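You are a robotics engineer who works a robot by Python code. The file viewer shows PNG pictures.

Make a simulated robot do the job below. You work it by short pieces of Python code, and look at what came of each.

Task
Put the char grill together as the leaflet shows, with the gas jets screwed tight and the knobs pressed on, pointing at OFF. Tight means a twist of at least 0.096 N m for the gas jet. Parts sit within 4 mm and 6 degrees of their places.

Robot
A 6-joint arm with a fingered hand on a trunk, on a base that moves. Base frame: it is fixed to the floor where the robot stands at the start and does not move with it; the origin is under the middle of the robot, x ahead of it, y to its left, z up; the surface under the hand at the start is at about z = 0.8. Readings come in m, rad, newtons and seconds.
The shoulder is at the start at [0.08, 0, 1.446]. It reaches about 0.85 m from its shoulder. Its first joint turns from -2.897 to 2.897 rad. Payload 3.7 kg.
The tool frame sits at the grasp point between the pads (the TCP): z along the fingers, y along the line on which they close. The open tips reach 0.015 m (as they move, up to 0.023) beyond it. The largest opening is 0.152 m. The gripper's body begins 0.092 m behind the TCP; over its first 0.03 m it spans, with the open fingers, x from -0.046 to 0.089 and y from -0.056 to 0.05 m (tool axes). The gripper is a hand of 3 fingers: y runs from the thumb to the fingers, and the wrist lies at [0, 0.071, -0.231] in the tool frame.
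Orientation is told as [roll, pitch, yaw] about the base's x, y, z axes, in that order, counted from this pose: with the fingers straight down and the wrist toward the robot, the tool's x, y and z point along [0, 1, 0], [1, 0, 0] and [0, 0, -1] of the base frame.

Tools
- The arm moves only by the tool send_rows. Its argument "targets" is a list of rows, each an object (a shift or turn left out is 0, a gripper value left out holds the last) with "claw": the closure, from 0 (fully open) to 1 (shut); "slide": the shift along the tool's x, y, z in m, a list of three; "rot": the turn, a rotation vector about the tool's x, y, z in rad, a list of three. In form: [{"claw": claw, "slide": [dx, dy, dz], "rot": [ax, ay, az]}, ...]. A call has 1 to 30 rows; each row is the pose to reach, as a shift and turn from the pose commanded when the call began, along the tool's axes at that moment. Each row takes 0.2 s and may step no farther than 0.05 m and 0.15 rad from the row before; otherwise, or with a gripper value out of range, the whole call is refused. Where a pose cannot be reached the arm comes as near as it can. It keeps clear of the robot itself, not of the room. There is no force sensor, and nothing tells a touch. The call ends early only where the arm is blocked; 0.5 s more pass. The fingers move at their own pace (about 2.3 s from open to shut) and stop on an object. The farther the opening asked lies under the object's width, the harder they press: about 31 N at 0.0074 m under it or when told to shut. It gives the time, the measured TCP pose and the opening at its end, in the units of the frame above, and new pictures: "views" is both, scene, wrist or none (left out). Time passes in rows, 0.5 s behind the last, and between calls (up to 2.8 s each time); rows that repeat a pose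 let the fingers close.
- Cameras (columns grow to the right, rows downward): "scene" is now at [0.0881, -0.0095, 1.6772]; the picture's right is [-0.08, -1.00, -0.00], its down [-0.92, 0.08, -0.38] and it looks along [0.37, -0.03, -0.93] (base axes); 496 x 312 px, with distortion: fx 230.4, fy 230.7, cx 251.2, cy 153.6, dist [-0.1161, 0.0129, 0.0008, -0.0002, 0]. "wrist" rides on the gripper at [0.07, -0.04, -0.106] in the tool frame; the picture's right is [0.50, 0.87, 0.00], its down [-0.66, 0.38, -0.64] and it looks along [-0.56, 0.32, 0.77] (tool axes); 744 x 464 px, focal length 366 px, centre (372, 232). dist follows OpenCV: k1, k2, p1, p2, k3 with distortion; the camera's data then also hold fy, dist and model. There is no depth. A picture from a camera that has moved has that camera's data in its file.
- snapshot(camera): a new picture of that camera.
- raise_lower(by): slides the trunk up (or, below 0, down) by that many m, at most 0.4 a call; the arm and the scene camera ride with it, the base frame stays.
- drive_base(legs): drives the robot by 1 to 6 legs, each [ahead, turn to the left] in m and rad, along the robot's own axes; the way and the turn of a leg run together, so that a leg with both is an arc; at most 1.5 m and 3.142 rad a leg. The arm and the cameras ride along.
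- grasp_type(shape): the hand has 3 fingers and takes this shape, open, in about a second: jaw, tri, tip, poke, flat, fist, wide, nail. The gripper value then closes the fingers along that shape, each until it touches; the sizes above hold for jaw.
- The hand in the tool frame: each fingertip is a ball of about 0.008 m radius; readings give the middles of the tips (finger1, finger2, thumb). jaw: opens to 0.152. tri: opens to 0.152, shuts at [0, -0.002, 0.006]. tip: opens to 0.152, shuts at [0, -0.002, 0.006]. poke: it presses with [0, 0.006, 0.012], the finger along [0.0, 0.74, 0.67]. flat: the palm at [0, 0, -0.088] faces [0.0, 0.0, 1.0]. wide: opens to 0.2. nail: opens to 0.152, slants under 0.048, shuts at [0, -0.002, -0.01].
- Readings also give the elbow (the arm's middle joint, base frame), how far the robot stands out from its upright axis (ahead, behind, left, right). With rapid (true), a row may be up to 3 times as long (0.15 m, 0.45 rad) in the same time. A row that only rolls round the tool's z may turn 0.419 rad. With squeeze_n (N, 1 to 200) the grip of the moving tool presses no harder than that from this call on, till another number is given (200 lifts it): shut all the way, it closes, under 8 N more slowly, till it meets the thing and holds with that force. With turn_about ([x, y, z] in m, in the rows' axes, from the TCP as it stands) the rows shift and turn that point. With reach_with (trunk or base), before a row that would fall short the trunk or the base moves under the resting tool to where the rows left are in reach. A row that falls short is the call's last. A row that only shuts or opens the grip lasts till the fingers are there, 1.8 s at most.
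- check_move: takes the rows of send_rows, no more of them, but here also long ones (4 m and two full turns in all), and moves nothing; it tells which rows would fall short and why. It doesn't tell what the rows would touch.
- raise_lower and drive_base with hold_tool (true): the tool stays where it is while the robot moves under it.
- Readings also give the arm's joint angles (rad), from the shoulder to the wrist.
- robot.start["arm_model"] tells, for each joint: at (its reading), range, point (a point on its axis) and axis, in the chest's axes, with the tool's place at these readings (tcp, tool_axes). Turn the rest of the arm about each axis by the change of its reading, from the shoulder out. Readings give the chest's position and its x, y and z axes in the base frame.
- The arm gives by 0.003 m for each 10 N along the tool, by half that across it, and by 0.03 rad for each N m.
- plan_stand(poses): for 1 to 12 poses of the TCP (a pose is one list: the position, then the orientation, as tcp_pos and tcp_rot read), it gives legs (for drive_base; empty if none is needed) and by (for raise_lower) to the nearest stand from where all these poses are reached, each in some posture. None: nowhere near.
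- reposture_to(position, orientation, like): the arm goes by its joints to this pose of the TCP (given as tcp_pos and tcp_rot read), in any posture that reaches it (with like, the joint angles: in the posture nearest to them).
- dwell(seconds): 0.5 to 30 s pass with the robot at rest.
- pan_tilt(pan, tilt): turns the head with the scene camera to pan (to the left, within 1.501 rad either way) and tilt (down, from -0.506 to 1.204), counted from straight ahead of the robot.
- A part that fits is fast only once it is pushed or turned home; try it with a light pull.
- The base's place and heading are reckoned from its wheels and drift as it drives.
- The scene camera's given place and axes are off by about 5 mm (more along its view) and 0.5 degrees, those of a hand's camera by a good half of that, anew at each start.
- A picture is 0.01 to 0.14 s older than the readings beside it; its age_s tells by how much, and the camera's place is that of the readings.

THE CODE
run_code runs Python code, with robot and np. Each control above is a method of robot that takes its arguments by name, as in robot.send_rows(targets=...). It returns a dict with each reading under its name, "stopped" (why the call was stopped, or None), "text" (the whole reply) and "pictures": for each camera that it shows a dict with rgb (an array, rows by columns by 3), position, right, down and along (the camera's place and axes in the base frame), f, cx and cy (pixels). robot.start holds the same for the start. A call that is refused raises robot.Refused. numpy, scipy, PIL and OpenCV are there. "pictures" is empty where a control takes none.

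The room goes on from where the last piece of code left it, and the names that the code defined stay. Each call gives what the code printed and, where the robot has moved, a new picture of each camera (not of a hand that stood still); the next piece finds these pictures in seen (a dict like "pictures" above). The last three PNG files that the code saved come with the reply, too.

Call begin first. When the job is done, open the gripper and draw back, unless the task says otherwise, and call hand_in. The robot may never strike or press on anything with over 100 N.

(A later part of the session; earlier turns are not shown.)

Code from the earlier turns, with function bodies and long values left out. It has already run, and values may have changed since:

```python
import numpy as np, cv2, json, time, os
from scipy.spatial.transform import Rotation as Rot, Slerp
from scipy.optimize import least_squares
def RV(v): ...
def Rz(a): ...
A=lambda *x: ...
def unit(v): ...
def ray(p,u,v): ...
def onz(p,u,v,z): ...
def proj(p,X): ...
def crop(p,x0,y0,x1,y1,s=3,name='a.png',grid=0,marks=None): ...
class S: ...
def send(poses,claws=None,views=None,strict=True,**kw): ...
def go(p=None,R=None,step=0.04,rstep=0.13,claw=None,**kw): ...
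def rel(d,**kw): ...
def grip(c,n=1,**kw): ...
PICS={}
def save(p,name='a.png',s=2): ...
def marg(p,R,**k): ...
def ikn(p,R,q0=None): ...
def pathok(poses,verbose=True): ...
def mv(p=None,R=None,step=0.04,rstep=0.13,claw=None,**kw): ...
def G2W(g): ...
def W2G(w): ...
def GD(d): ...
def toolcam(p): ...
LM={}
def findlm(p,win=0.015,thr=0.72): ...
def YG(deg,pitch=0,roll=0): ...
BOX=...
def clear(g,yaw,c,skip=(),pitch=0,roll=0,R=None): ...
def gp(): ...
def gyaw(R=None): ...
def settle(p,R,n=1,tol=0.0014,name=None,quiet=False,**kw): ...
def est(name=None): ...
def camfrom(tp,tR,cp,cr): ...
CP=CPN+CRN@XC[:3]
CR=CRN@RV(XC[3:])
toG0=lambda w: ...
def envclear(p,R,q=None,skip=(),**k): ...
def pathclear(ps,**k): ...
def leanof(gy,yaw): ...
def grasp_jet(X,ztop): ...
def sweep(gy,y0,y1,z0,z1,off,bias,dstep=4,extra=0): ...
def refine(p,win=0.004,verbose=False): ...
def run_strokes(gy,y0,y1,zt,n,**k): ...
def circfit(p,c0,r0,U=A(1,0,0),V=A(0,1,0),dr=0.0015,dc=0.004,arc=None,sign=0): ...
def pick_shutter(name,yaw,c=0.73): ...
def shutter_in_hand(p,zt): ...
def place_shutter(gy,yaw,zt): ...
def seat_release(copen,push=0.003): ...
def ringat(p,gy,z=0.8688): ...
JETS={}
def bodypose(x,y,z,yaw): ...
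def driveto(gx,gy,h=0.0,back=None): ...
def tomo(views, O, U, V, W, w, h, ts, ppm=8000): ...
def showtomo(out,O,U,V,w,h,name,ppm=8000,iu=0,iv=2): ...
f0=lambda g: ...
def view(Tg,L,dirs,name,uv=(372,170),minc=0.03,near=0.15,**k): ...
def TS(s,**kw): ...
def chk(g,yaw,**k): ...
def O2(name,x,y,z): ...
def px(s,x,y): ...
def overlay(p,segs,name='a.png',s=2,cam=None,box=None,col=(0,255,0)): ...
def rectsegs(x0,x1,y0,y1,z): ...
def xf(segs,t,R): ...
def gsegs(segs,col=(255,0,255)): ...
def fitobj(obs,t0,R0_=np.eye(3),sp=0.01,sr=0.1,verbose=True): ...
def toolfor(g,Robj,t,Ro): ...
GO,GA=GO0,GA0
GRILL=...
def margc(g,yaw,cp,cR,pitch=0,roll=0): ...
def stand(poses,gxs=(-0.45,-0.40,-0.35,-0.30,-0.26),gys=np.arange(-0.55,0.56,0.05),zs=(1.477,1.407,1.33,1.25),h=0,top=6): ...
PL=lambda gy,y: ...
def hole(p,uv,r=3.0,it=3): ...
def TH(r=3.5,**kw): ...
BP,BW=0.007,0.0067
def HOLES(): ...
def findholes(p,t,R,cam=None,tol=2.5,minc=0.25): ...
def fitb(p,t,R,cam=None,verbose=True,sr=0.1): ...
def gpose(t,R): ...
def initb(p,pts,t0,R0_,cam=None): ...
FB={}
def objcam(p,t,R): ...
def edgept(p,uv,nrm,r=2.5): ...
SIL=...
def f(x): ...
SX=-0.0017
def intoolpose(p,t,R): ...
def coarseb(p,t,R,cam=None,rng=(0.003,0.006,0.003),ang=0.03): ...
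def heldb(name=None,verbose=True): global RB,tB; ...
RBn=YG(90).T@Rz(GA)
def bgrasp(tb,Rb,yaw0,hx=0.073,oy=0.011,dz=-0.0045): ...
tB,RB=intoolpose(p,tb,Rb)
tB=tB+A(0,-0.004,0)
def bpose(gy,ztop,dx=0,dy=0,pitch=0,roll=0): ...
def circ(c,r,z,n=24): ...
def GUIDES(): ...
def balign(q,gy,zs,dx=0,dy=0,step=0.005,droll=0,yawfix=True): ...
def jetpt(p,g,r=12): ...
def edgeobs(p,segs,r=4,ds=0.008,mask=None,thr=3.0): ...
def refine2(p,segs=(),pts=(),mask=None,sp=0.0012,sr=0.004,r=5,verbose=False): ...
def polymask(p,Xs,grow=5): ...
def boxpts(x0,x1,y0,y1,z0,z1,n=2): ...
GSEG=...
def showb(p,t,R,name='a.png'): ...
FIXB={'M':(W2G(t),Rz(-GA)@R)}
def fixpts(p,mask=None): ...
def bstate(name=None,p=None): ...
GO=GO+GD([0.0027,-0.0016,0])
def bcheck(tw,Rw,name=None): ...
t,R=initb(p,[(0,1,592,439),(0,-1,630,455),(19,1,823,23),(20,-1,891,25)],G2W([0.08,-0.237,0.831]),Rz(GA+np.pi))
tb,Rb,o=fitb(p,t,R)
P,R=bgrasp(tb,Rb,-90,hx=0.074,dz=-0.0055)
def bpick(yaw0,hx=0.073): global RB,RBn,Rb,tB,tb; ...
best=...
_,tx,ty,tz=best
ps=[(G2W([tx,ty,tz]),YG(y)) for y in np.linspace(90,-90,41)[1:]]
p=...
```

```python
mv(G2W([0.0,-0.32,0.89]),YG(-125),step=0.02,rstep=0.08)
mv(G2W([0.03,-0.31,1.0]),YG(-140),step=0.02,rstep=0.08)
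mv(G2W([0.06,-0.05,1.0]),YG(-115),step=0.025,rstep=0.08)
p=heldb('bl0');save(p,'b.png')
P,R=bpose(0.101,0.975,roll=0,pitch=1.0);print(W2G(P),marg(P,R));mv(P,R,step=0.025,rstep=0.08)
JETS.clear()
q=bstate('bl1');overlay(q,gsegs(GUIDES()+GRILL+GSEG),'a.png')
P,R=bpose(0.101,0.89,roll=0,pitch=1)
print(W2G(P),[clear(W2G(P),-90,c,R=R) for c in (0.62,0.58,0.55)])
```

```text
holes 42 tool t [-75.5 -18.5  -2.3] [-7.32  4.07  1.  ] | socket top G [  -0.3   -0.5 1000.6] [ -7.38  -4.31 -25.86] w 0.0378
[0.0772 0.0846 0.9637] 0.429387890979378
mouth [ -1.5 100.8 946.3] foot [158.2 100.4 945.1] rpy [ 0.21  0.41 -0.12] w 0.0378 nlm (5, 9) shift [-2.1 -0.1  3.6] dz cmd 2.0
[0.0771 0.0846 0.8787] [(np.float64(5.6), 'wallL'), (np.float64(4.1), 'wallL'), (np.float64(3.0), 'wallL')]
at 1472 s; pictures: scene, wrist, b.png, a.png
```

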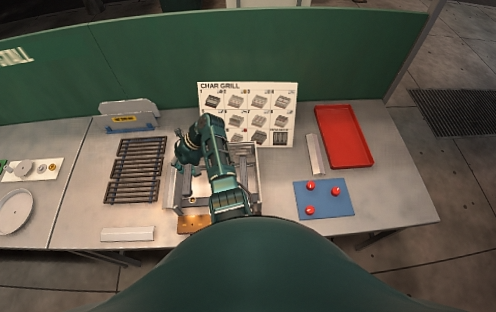

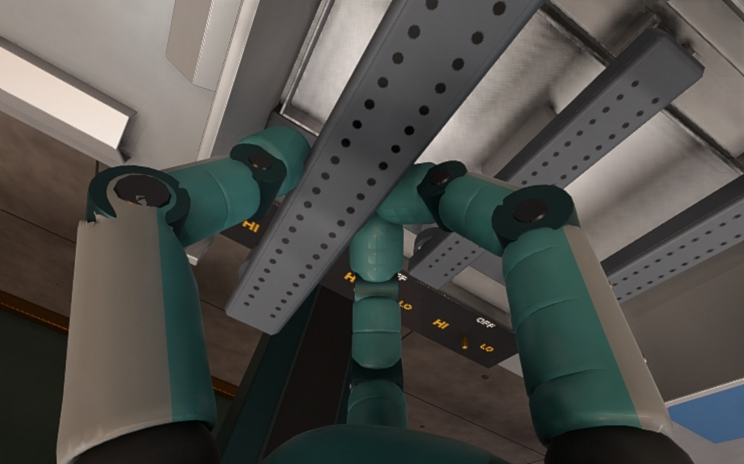

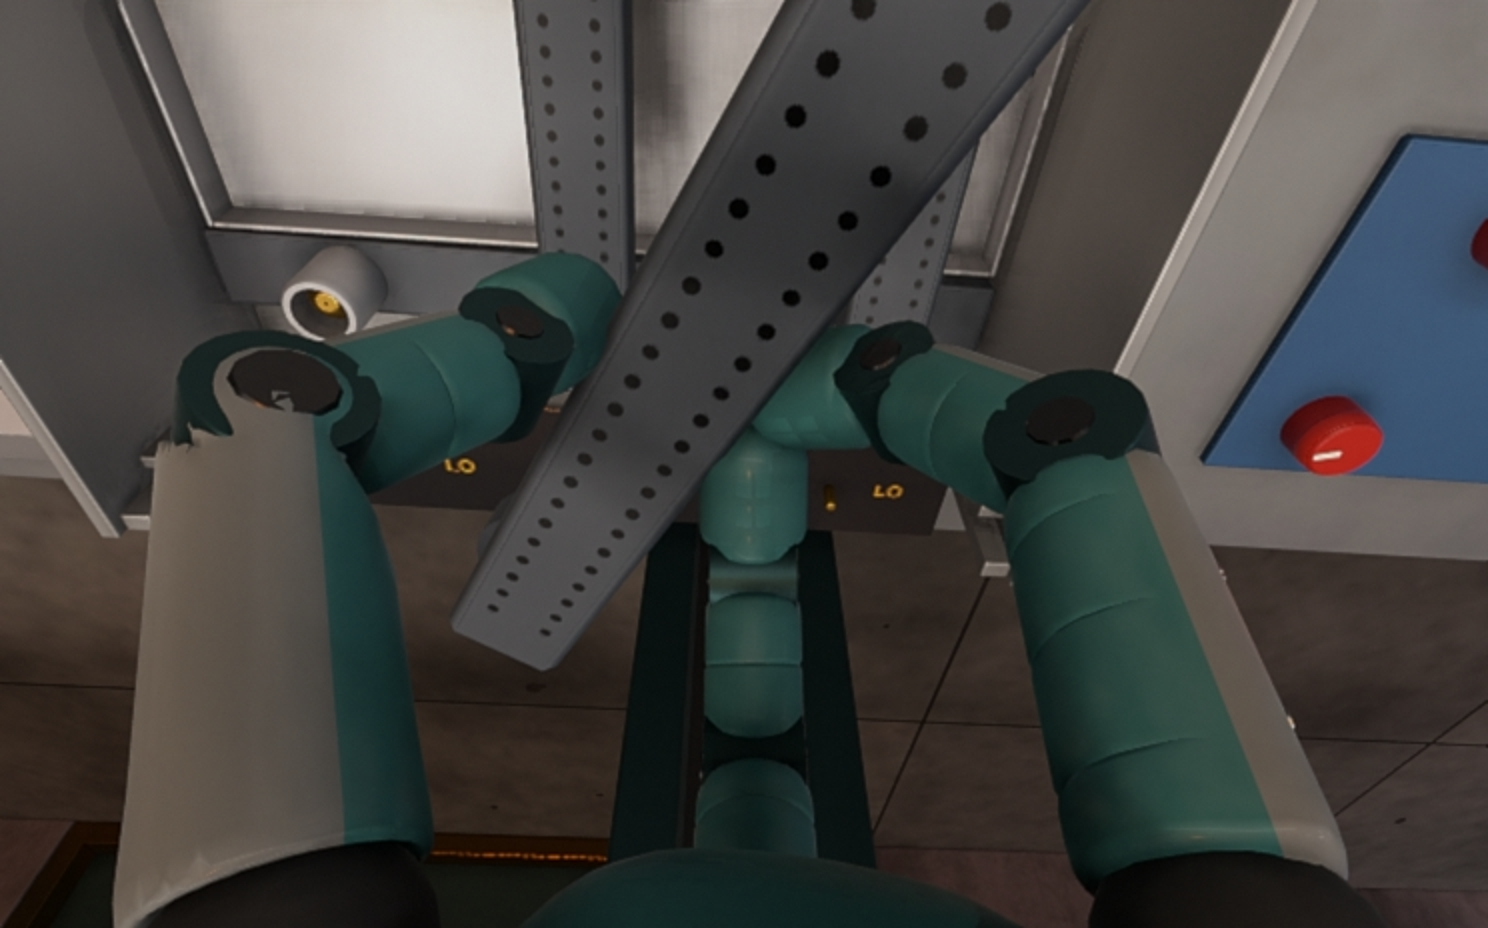

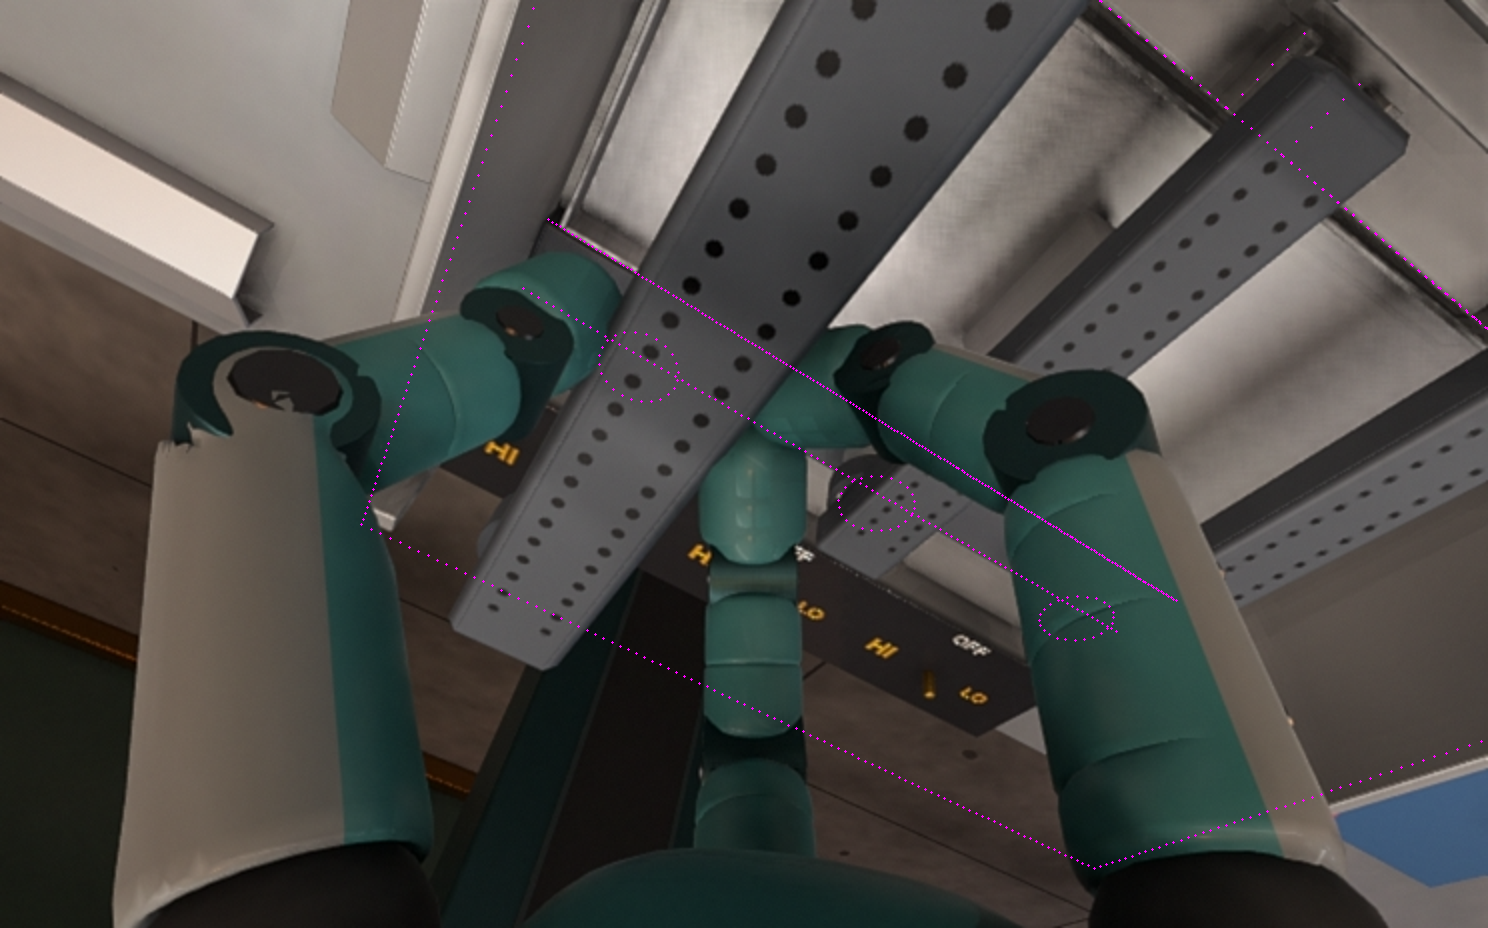

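```python
def bundle(names,masks,sp=0.0012,sr=0.003,jets={'L':0.101}):
    O=[]
    for i,n in enumerate(names):
        p=PICS[n];m=masks.get(n)
        for k,(uv,s) in findlm(p,0.006,0.8).items(): O.append((i,None,LM[k],uv,0.3))
        for gy in jets.values():
            g=proj(p,G2W([0.0003,gy,0.8626]));u=jetpt(p,g,7)
            if u is not None and (m is None or not m[int(u[1]),int(u[0])]): O.append((i,None,A(0.0003,gy,0.8626),u,0.3))
        for k,(g,Rg) in FIXB.items():
            t,R=coarseb(p,G2W(g),Rz(GA)@Rg,rng=(0.003,0.003,0.002),ang=0.01);t,R,o=fitb(p,t,R,verbose=False,sr=0.01)
            o=[x for x in o if m is None or not m[int(x[1][1]),int(x[1][0])]]
            print(n,k,len(o),gpose(t,R))
            if len(o)>=12: O+=[(i,k,h,u,0.6) for h,u in o]
    K=list(FIXB);N=len(names)
    def f(x):
        cams=[camfrom(PICS[n]['tp']+x[6*i:6*i+3],RV(x[6*i+3:6*i+6])@PICS[n]['tR'],CP,CR) for i,n in enumerate(names)];o=[]
        B={k:(FIXB[k][0]+x[6*N+6*j:6*N+6*j+3],RV(x[6*N+6*j+3:6*N+6*j+6])@FIXB[k][1]) for j,k in enumerate(K)}
        for i,k,X,u,s in O: o.append((proj(cams[i],G2W(X if k is None else B[k][0]+B[k][1]@X))-u)/s)
        c=x[:6*N].reshape(N,6);f.B=B;f.c=c
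        return np.r_[np.concatenate(o),((c[:,:3]-c[:,:3].mean(0)*A(1,1,0))/sp).ravel(),(c[:,3:]/sr).ravel(),x[6*N:]/0.02]
    s=least_squares(f,np.zeros(6*N+6*len(K)),x_scale=0.001,loss='soft_l1');f(s.x)
    print('obs',[(n,sum(1 for o in O if o[0]==i and o[1] is None)) for i,n in enumerate(names)],'rms',np.sqrt((s.fun**2).mean()))
    for n,c in zip(names,f.c): print(n,(Rz(-GA)@c[:3]*1000).round(1),np.degrees(Rz(-GA)@c[3:]).round(2))
    for k,(t,R) in f.B.items(): print(k,((t+R@A(SX,0,0))*1000).round(1),np.degrees(Rot.from_matrix(R).as_euler('xyz')).round(2))
    return f.B,f.c
def hm(n):
    p=PICS[n];return polymask(p,p['tp']+(p['tB']+boxpts(-0.019,0.165,-0.018,0.018,-0.03,0,8)@p['RB'].T)@p['tR'].T)
B,c=bundle(['l2','bl0','bl1'],{'bl0':hm('bl0'),'bl1':hm('bl1')})
```

```text
l2 M 44 (array([  2.5,   0.3, 889.5]), array([-0.59, -0.49, -0.29]))
l2 R 29 (array([   1.5, -100.3,  889.2]), array([-0.1 , -0.52,  0.03]))
bl0 M 18 (array([ -0.8,  -0.1, 891.1]), array([-0.83,  0.34,  0.1 ]))
bl0 R 1 (array([   5.2, -100.3,  889.9]), array([ 0.24, -0.22,  0.18]))
bl1 M 26 (array([  0.1,   3.4, 889.7]), array([ 0.59, -0.08, -0.24]))
bl1 R 22 (array([ -0.9, -96.4, 889.8]), array([ 0.57, -0.15, -0.17]))
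obs [('l2', 4), ('bl0', 2), ('bl1', 5)] rms 0.8464388921758991
l2 [-3.8  2.9 -3.9] [ 0.01 -0.97 -0.28]
bl0 [-0.1  1.2 -0.3] [-0.07  0.25 -0.06]
bl1 [-0.5 -2.7  1.4] [ 0.39  0.09 -0.4 ]
M [ -2.8   1.2 890.2] [-0.02 -0.53 -0.2 ]
R [ -4.2 -97.8 890.2] [ 0.87 -0.45 -0.16]
at 1472 s; pictures: none, as the robot has not moved
```

```python
def shifted(p,d,r=(0,0,0)):
    q=dict(p);q['tp']=p['tp']+GD(d);q['tR']=RV(GD(np.radians(r)))@p['tR'];q.update(camfrom(q['tp'],q['tR'],CP,CR));return q
for n in ('l2','bl0','bl1'):
    p=PICS[n];print(n)
    for k,(uv,s) in findlm(p,0.006,0.7).items(): print('  ',k,round(s,2),((W2G(onz(p,*uv,LM[k][2]))-LM[k])*1000).round(1)[:2])
    u=jetpt(p,proj(p,G2W([0.0003,0.101,0.8626])),8)
    if u is not None: print('   jet',((W2G(onz(p,*u,0.8626))-A(0.0003,0.101,0))*1000).round(1)[:2])
def LAB(): return sum([[(LM[k]-A(0.003,0,0),LM[k]+A(0.003,0,0)),(LM[k]-A(0,0.003,0),LM[k]+A(0,0.003,0))] for k in LM],[])
overlay(shifted(PICS['bl1'],[0.0015,-0.003,0]),gsegs(GUIDES()+GRILL+GSEG+LAB()),'a.png')
overlay(PICS['bl0'],gsegs(GUIDES()+GRILL+GSEG+LAB()),'b.png')
overlay(PICS['l2'],gsegs(GUIDES()+GRILL+GSEG+LAB()),'c.png')
```

```text
l2
   oL 0.74 [-0.1  0.3]
   hL 0.98 [0.1 0.4]
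   lL 0.98 [0.  0.1]
   oM 0.73 [-0.  -0.1]
   hM 0.98 [0.1 0. ]
   lM 0.95 [ 0.  -0.2]
bl0
   lL 0.95 [ 0.9 -0.7]
   lR 0.96 [ 1.6 -1.3]
bl1
   hL 0.91 [2.8 0.7]
   lM 0.93 [2.7 0.9]
   oR 0.82 [2.2 0.7]
   hR 0.97 [2.7 1. ]
   lR 0.92 [2.7 1. ]
at 1472 s; pictures: a.png, b.png, c.png
```

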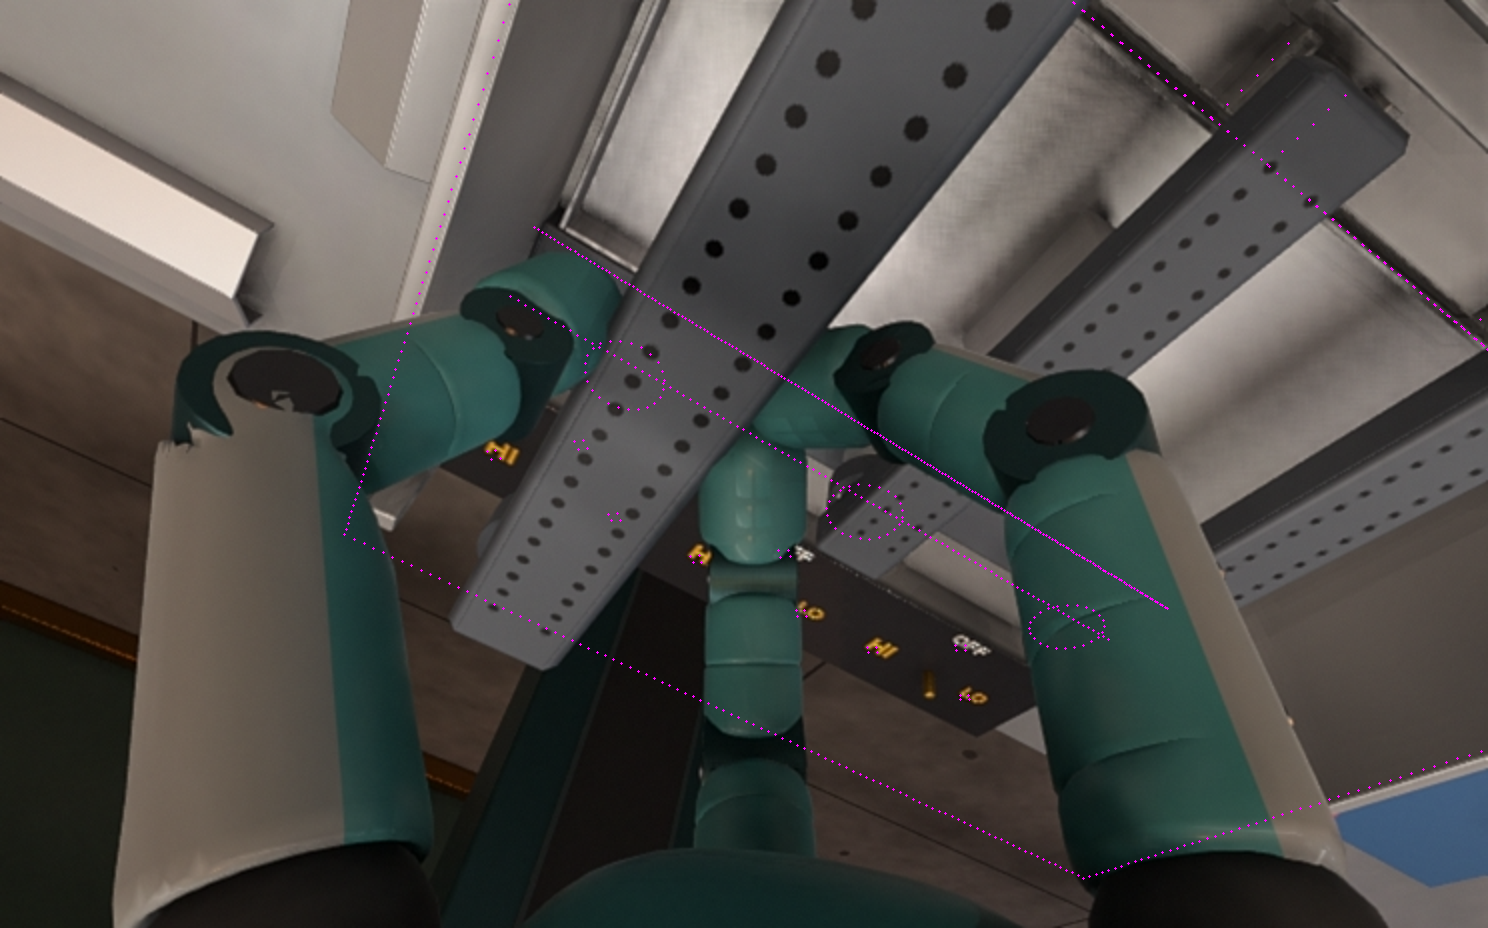

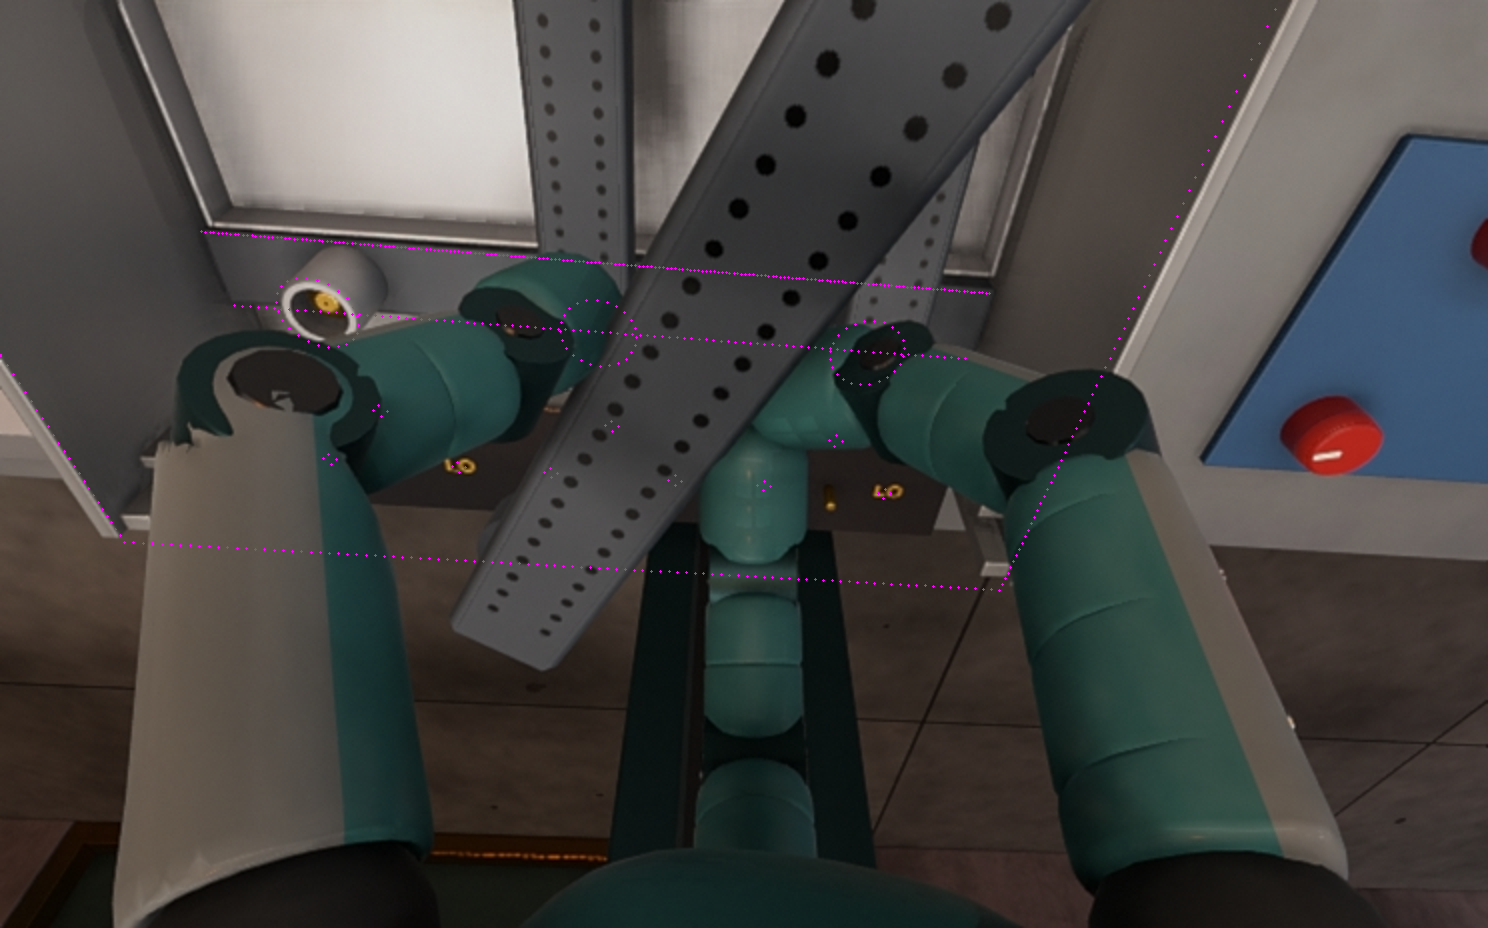

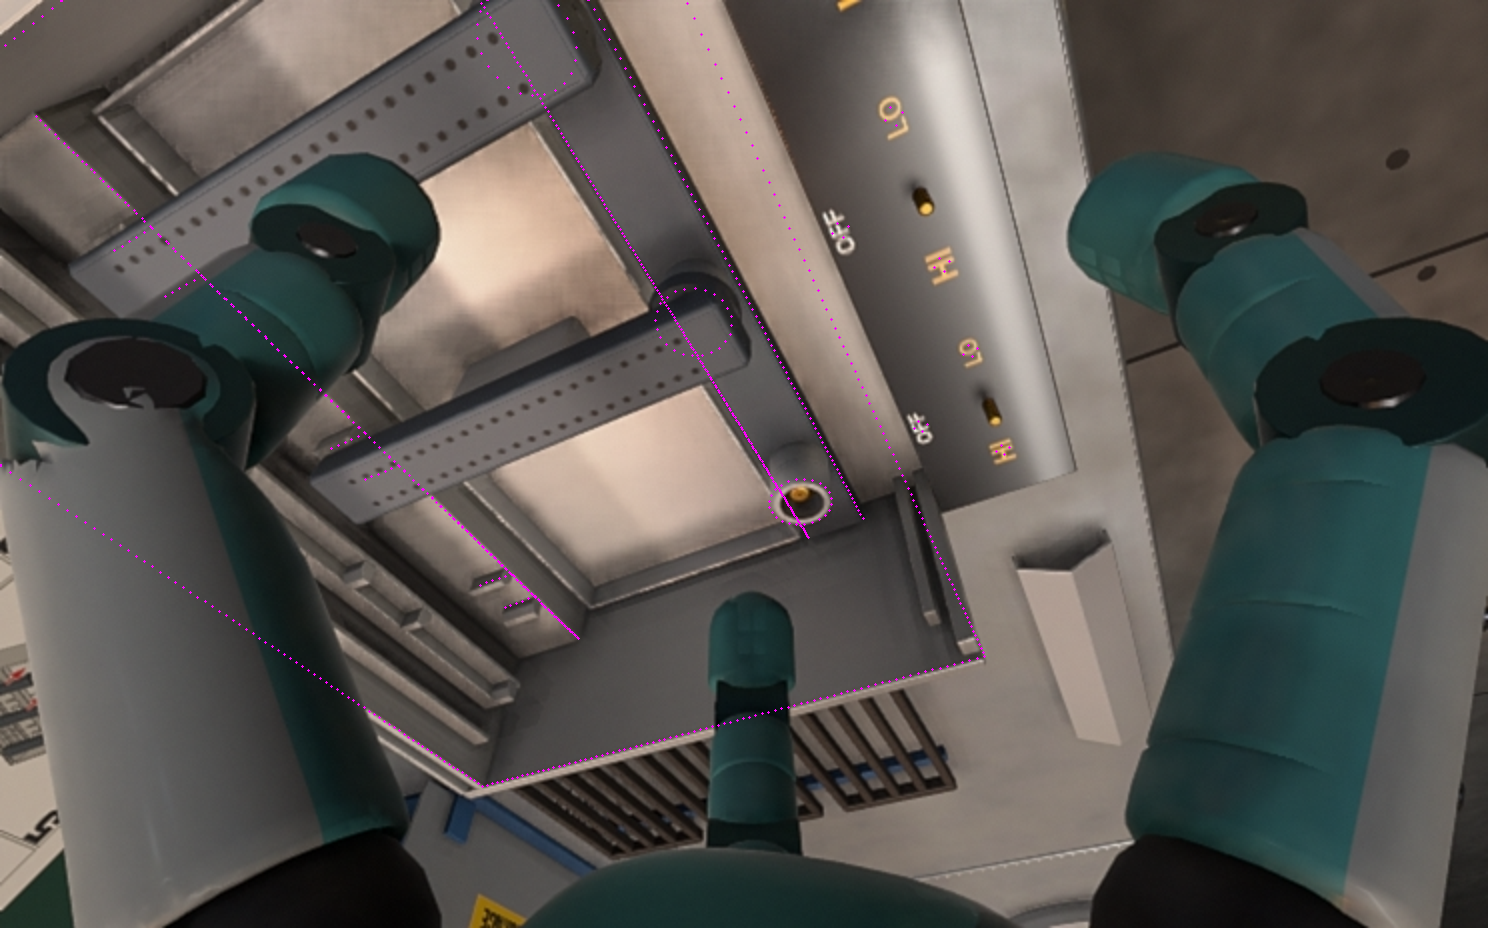

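```python
def assoc(n,k,pts,m=None):
    p=PICS[n];g,Rg=FIXB[k]
    t,R=fitobj([(p,[i*BP,s*BW,0],px(2,x,y)) for i,s,x,y in pts],G2W(g),Rz(GA)@Rg,sp=0.003,sr=0.005,verbose=False)
    t,R,o=fitb(p,t,R,verbose=False,sr=0.01);o=[x for x in o if m is None or not m[int(x[1][1]),int(x[1][0])]];print(n,k,len(o),gpose(t,R));return o
HO={('l2','M'):assoc('l2','M',[(0,-1,679,341),(0,1,696,370),(21,-1,351,481),(21,1,376,503)]),
('l2','R'):assoc('l2','R',[(0,-1,492,39),(0,1,524,88),(21,-1,119,268)]),
('bl1','M'):assoc('bl1','M',[(0,1,861,532),(0,-1,892,549),(21,1,1271,167),(21,-1,1311,202)],hm('bl1'))}
def bundle2(names,HO,extra=(),sp=0.0012,sr=0.002):
    O=list(extra)
    for i,n in enumerate(names):
        p=PICS[n]
        for k,(uv,s) in findlm(p,0.006,0.7).items(): O.append((i,None,LM[k],uv,0.25))
        for (n2,k),o in HO.items():
            if n2==n: O+=[(i,k,h,u,0.5) for h,u in o]
    K=list(FIXB);N=len(names)
    def f(x):
        cams=[camfrom(PICS[n]['tp']+x[6*i:6*i+3],RV(x[6*i+3:6*i+6])@PICS[n]['tR'],CP,CR) for i,n in enumerate(names)];o=[]
        B={k:(FIXB[k][0]+x[6*N+6*j:6*N+6*j+3],RV(x[6*N+6*j+3:6*N+6*j+6])@FIXB[k][1]) for j,k in enumerate(K)}
        for i,k,X,u,s in O: o.append((proj(cams[i],G2W(X if k is None else B[k][0]+B[k][1]@(X*A(1+x[-1],1+x[-2],1))))-u)/s)
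        c=x[:6*N].reshape(N,6);f.B=B;f.c=c
        return np.r_[np.concatenate(o),((c[:,:3]-c[:,:3].mean(0)*A(1,1,0))/sp).ravel(),(c[:,3:]/sr).ravel(),x[6*N:]/0.03]
    s=least_squares(f,np.zeros(6*N+6*len(K)+2),x_scale=0.001,loss='soft_l1');f(s.x)
    print('rms',np.sqrt((s.fun**2).mean()),'scale',s.x[-2:])
    for n,c in zip(names,f.c): print(n,(Rz(-GA)@c[:3]*1000).round(1),np.degrees(Rz(-GA)@c[3:]).round(2))
    for k,(t,R) in f.B.items(): print(k,((t+R@A(SX,0,0))*1000).round(1),np.degrees(Rot.from_matrix(R).as_euler('xyz')).round(2))
    return f.B,f.c,s.x[-2:]
ex=[(0,None,A(0.0003,0.101,0.8626),hole(PICS['l2'],px(2,799,493),2.2)[0],0.4)]
B,c,sc=bundle2(['l2','bl1'],HO,ex)
```

```text
l2 M 44 (array([  2.5,   0.3, 889.5]), array([-0.57, -0.51, -0.3 ]))
l2 R 29 (array([   1.5, -100.3,  889.2]), array([-0.16, -0.52,  0.02]))
bl1 M 28 (array([  7.1,   3.4, 889.8]), array([ 0.7 , -0.2 , -0.17]))
rms 0.19104094081393733 scale [-0.0019  0.0131]
l2 [-0.1  0.4 -0.5] [-0.04 -0.04 -0.  ]
bl1 [-2.3 -0.6  0.1] [0.01 0.06 0.03]
M [  1.2   1.4 887.6] [-0.   -0.19 -0.1 ]
R [  0.2 -99.9 887.4] [-0.05 -0.2   0.  ]
at 1472 s; pictures: none, as the robot has not moved
```

```python
BP=0.007*1.0131;BW=0.0067*0.998
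for n in list(FB):
    p=PICS[n];t,R,o=FB[n];o=[(h*A(1.0131,0.998,1),u) for h,u in o];t,R=fitobj([(p,h,u) for h,u in o],t,R,verbose=False);FB[n]=(t,R,o);print(n,round(t[2]*1000,1),np.degrees(Rot.from_matrix(R).as_euler('xyz')).round(2)[:2],np.sqrt(np.mean([(proj(p,t+R@h)-u)**2 for h,u in o])).round(3))
OC={n:objcam(PICS[n],*FB[n][:2]) for n in FB}
E=[(n,edgept(PICS[n],A(u),unit(A(u)-A(c_)))) for n,(us,c_) in SIL.items() for u in us]
def f(x):
    o=[]
    for n,u in E:
        P,d=ray(OC[n],*u);zs=np.linspace(x[3],x[4],30);X=P+np.outer((zs-P[2])/d[2],d);o.append(np.hypot(X[:,0]-x[0],X[:,1]-x[1]).min()-x[2])
    return np.r_[np.array(o)/0.0003,(x[3]+0.0285)/0.001,(x[4]+0.019)/0.003,x[1]/0.0005]
s=least_squares(f,[-0.002,0,0.018,-0.0285,-0.019],x_scale=0.001,loss='soft_l1');print((s.x*1000).round(2),np.abs(s.fun*0.3).mean().round(2))
SX=float(s.x[0]);SB=A(SX,0,-0.0285);FT=A(0.160,0,-0.0285)
FIXB=dict(B)
for k,(t,R) in B.items(): print(k,((t+R@SB)*1000).round(1))
GO=GO+GD([0.0023,0.0006,0])
p=PICS['bl1'];c=toolcam(p);o=findholes(p,tB,RB,c,tol=4)
BP_=BP;BP=0.007;o=findholes(p,tB,RB,c,tol=1);BP=BP_
tB,RB=fitobj([(c,h*A(1.0131,1,1),u) for h,u in o],tB,RB,verbose=False);tB,RB,o=fitb(p,tB,RB,cam=c)
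q=bstate('bl2');overlay(q,gsegs(GUIDES()+GRILL+GSEG+LAB())+xf(circ((SX,0),0.0176,-0.0285)+circ((SX,0),0.0176,-0.02),q['tw'],q['Rw']),'a.png')
```

```text
b3_2 831.1 [-0.14  0.05] 0.05
b3_1 830.9 [-0.02 -0.01] 0.04
b3_3 830.8 [-0.15  0.07] 0.052
b3_4 829.4 [-0.09  0.08] 0.062
b3_0 830.0 [0.02 0.01] 0.048
b2_0 830.6 [ 0.07 -0.04] 0.039
[ -1.63  -0.02  17.6  -28.74 -18.41] 0.07
M [  1.3   1.4 859.1]
R [  0.4 -99.9 858.9]
holes 42 rms 0.12
mouth [ -3.5 100.  943.5] foot [158.1  99.7 942.4] rpy [ 0.16  0.38 -0.1 ] w 0.0378 nlm (12, 9) shift [-0.  -0.1  0.3] dz cmd -1.2
at 1472 s; pictures: a.png
```

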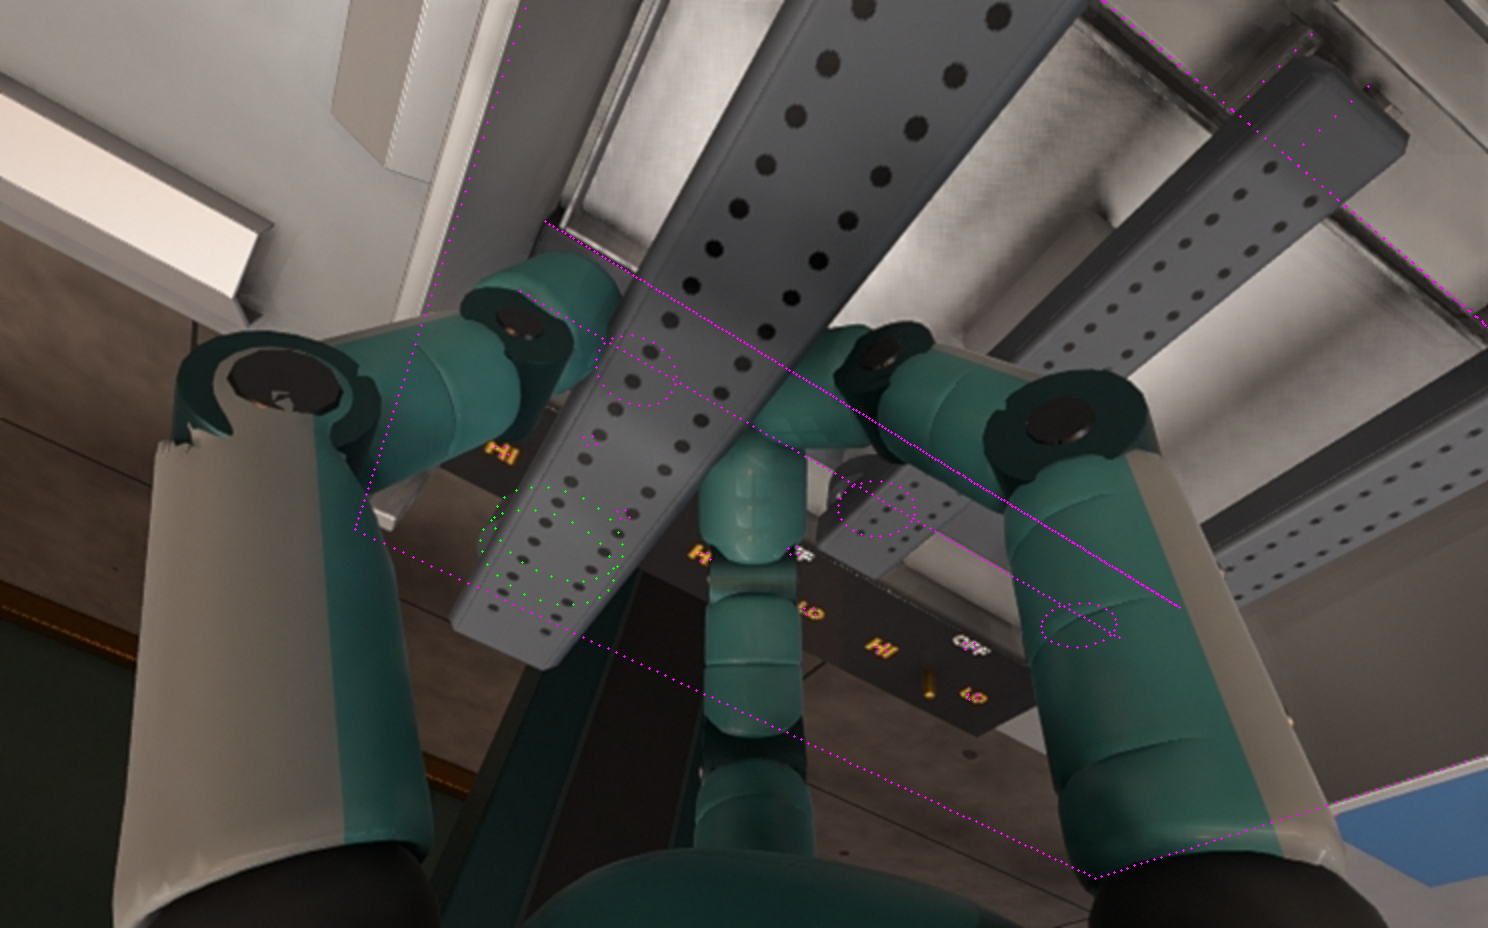

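```python
def balign(q,gy,zs,dx=0,dy=0,step=0.005,droll=0,yawfix=True,dpitch=0):
    sb,ft=q['sb'],q['ft'];ang=-np.arctan2(ft[1]-sb[1],ft[0]-sb[0]) if yawfix else 0
    D=Rz(ang)@RV(GD([np.radians(droll),np.radians(dpitch),0]));Pw=G2W([0.0003+dx,gy+dy,zs])+D@(q['tp']-G2W(sb));Rn=D@q['tR']
    S.pc=q['tp'].copy();S.Rc=q['tR'].copy();go(Pw,Rn,step=step)
balign(q,0.101,0.905,dx=0.0003,dy=0.0003,droll=1.5,dpitch=0.8,step=0.01);q=bstate('bl3')
print([clear(W2G(q['tp'])-A(0,0,0.046),-90,c,R=q['tR']) for c in (0.62,0.58)])
balign(q,0.101,0.875,dx=0.0003,dy=0.0003,step=0.008);q=bstate('bl4')
def bshow(q,name='a.png'): overlay(q,gsegs(GUIDES()+GRILL+GSEG+LAB())+xf(circ((SX,0),0.0176,-0.0285),q['tw'],q['Rw']),name)
bshow(q);crop(q,210,210,330,330,8,'b.png')
```

```text
mouth [  1.7 101.5 906.1] foot [163.3 101.3 901.8] rpy [ 1.31  1.5  -0.08] w 0.0378 nlm (12, 2) shift [ 0.3  0.2 -0.3] dz cmd 0.8
[(np.float64(6.9), 'wallL'), (np.float64(5.4), 'wallL')]
mouth [  0.  100.5 874.7] foot [161.6 100.5 871. ] rpy [ 1.09  1.32 -0.01] w 0.0378 nlm (7, 5) shift [0.7 0.8 0.8] dz cmd 0.0
at 1475 s; pictures: scene, wrist, a.png, b.png
```

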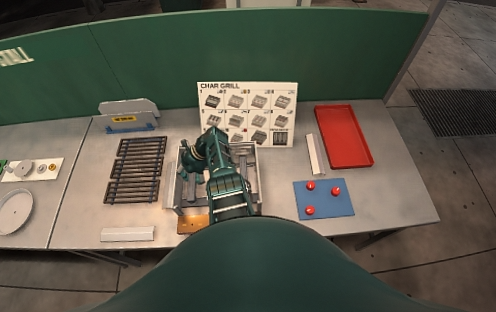

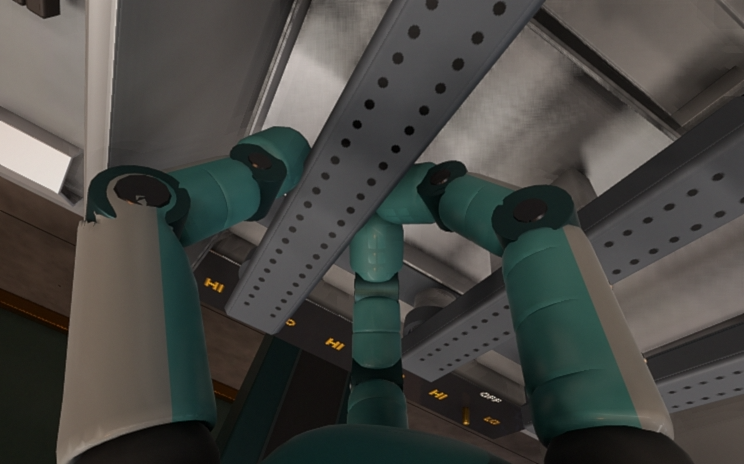

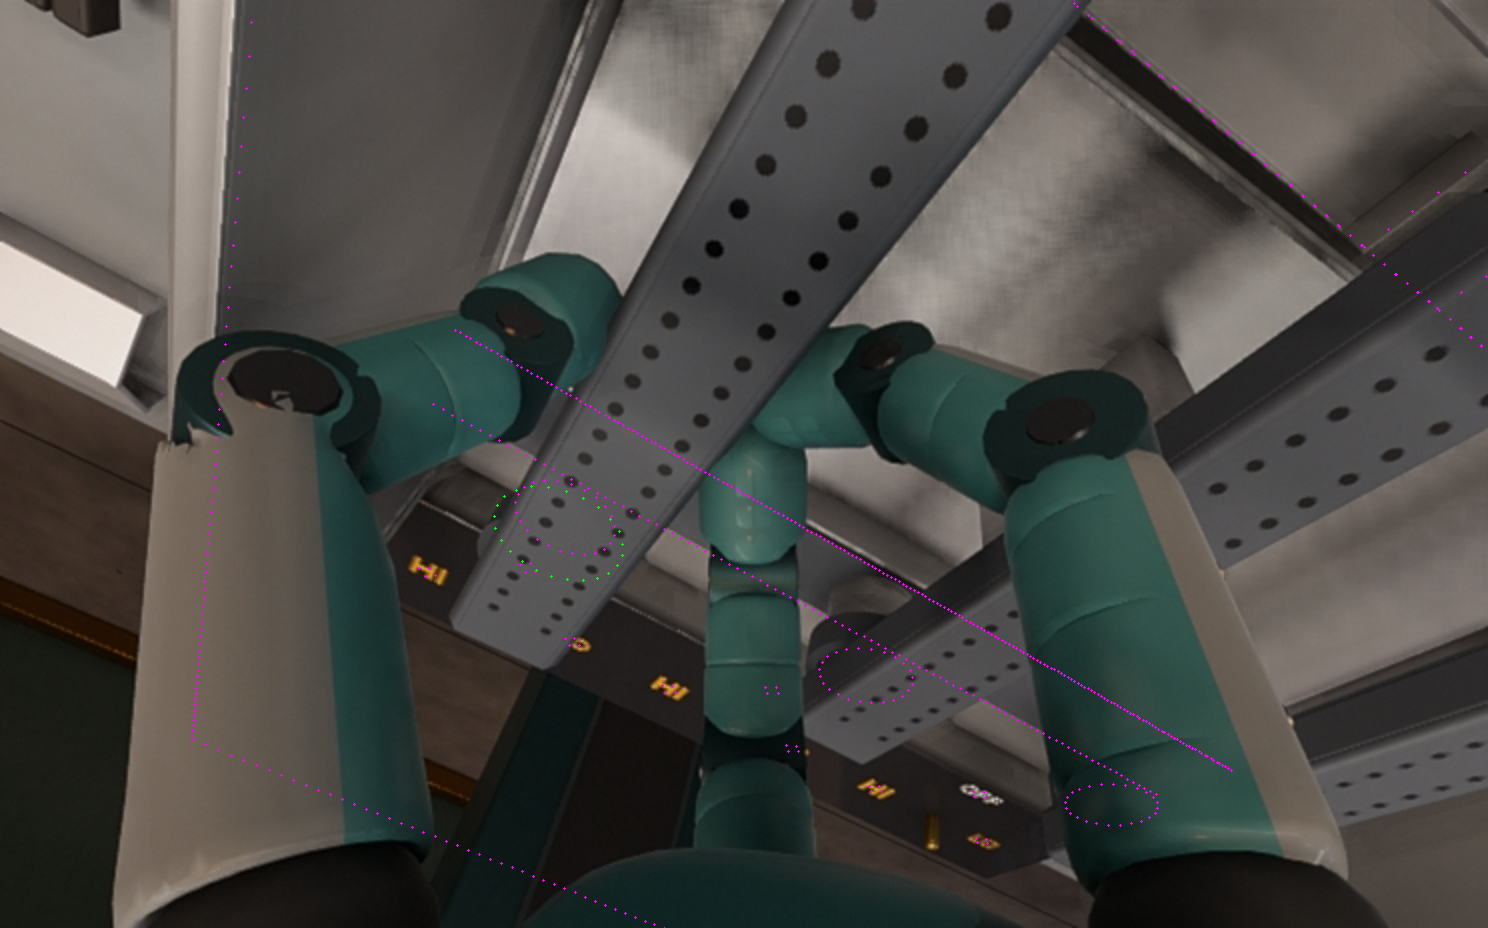

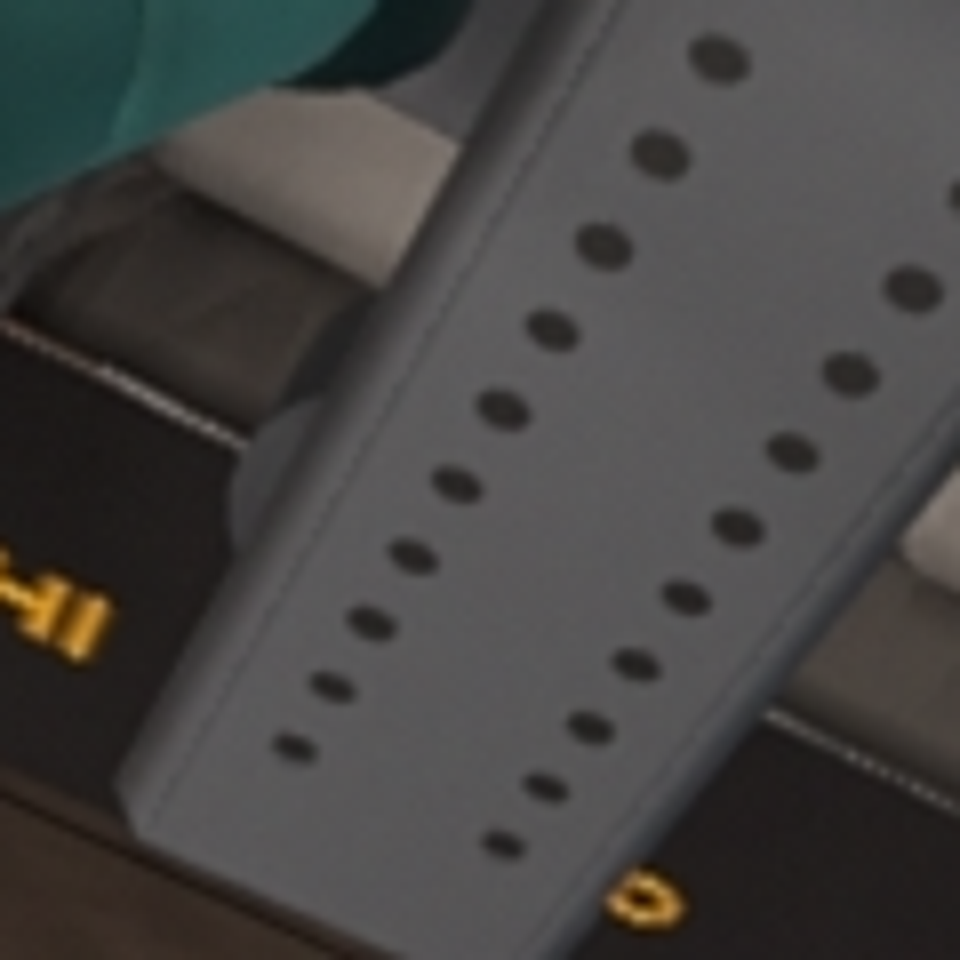

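```python
balign(q,0.101,0.8665,dx=0.0001,dy=0.0001,step=0.0025,yawfix=False);q=bstate('bl5')
for i in range(4):
    if q['sb'][2]<0.8600 or (q['tp'][2]-S.pc[2])>0.002 or gpose(q['tw'],q['Rw'])[1][1]>2.5: break
    go(S.pc-A(0,0,0.0025),step=0.002);q=bstate('bl5')
bshow(q)
```

```text
mouth [  0.1 101.6 866. ] foot [161.7 103.3 863.5] rpy [0.41 0.87 0.59] w 0.0378 nlm (8, 2) shift [-0.1  2.   0.6] dz cmd 0.3
mouth [  1.1 102.3 865.9] foot [162.7 102.  861.2] rpy [ 1.44  1.66 -0.11] w 0.0378 nlm (11, 7) shift [ 1.2 -0.   2. ] dz cmd 1.3
mouth [  1.4 101.8 860. ] foot [163.  101.5 860.1] rpy [ 1.12 -0.04 -0.13] w 0.0378 nlm (6, 6) shift [1.3 1.6 1. ] dz cmd 0.3
at 1478 s; pictures: scene, wrist, a.png
```

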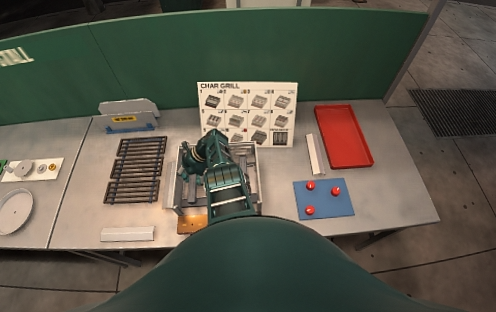

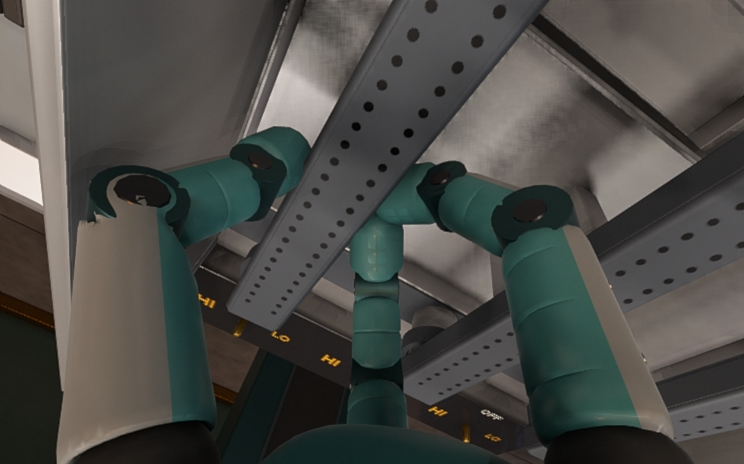

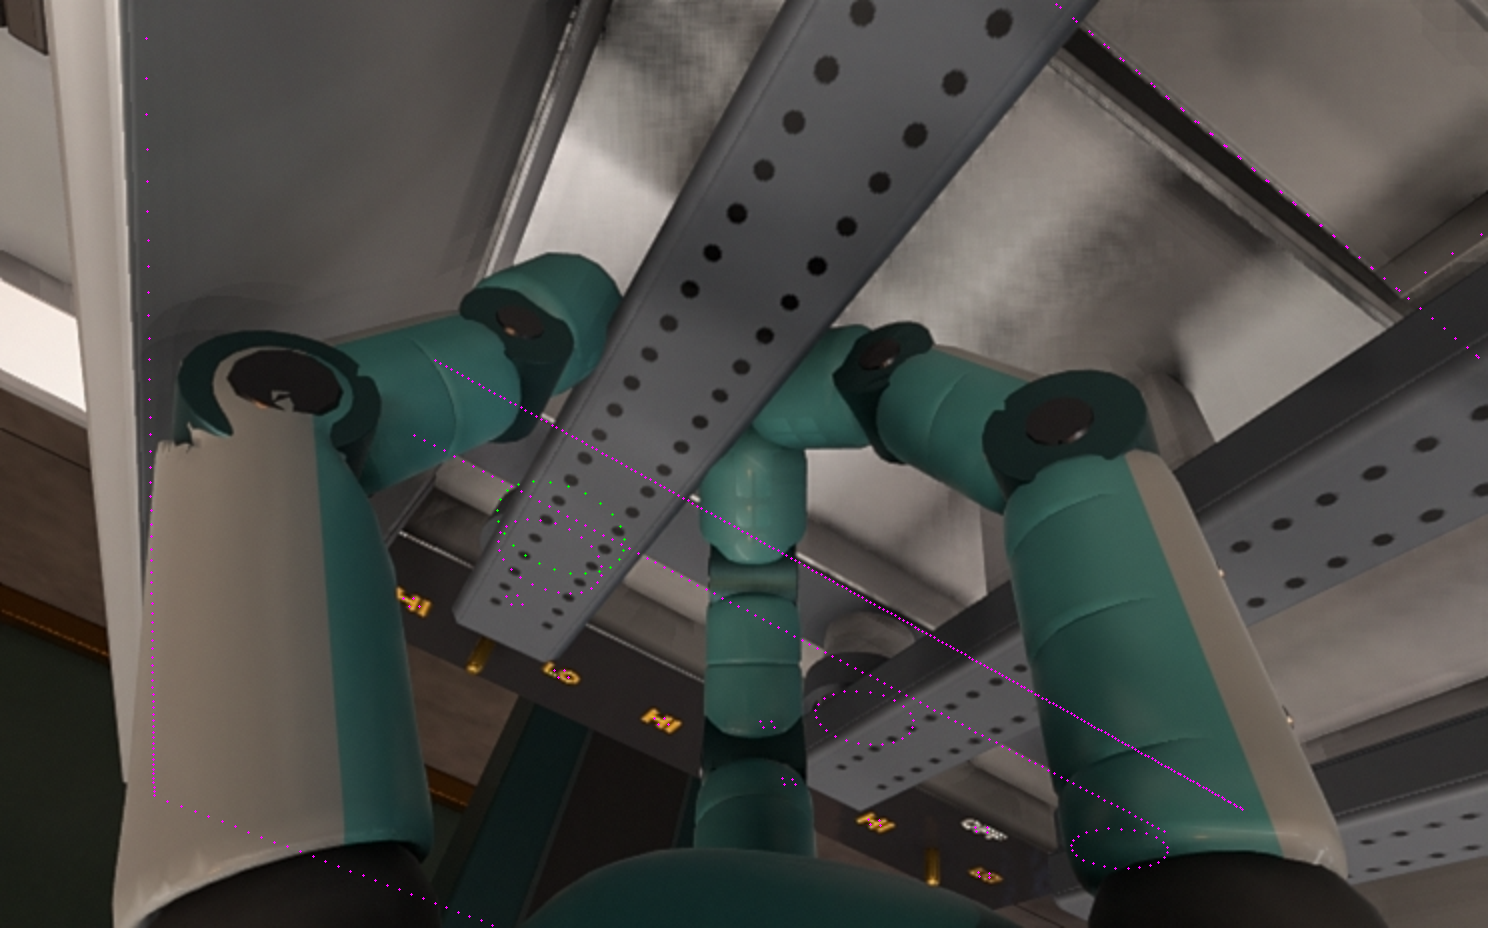

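```python
go(S.pc-A(0,0,0.0015),step=0.002);q=bstate('bl6')
grip(0.58,2);print(S.tips*1000)
q=bstate('bl7');tw,Rw=q['tw'],q['Rw']
go(S.pc+GD([0,-0.006,0.07]),step=0.02)
mv(G2W([0.06,0.03,0.985]),YG(-120));grip(0.0)
t,R=bcheck(tw,Rw,'blv');FIXB['L']=(W2G(t),Rz(-GA)@R)
BOX['bL']=([-0.017,0.087,0.869],[0.166,0.115,0.890])
```

```text
mouth [  1.1 100.9 859.3] foot [162.7 100.7 859.7] rpy [ 1.26 -0.15 -0.04] w 0.0378 nlm (15, 2) shift [0.8 1.1 0.7] dz cmd 1.1
[[ 35.2  20.    5.8]
 [-32.8  19.7   5.3]
 [ -0.1 -40.1   5.9]]
mouth [  1.6 101.  859.2] foot [163.2 100.9 859.6] rpy [ 0.15 -0.17 -0.03] w 0.0627 nlm (13, 4) shift [0.9 0.3 0.7] dz cmd 0.1
refine2 (12, 23) [ 0.4  0.2 -0.5] [ 0.15  0.04 -0.05]
holes 32 rms 0.06
(array([  1.5, 101. , 887.7]), array([ 0.08, -0.03, -0.01]))
at 1485 s; pictures: scene, wrist, a.png
```

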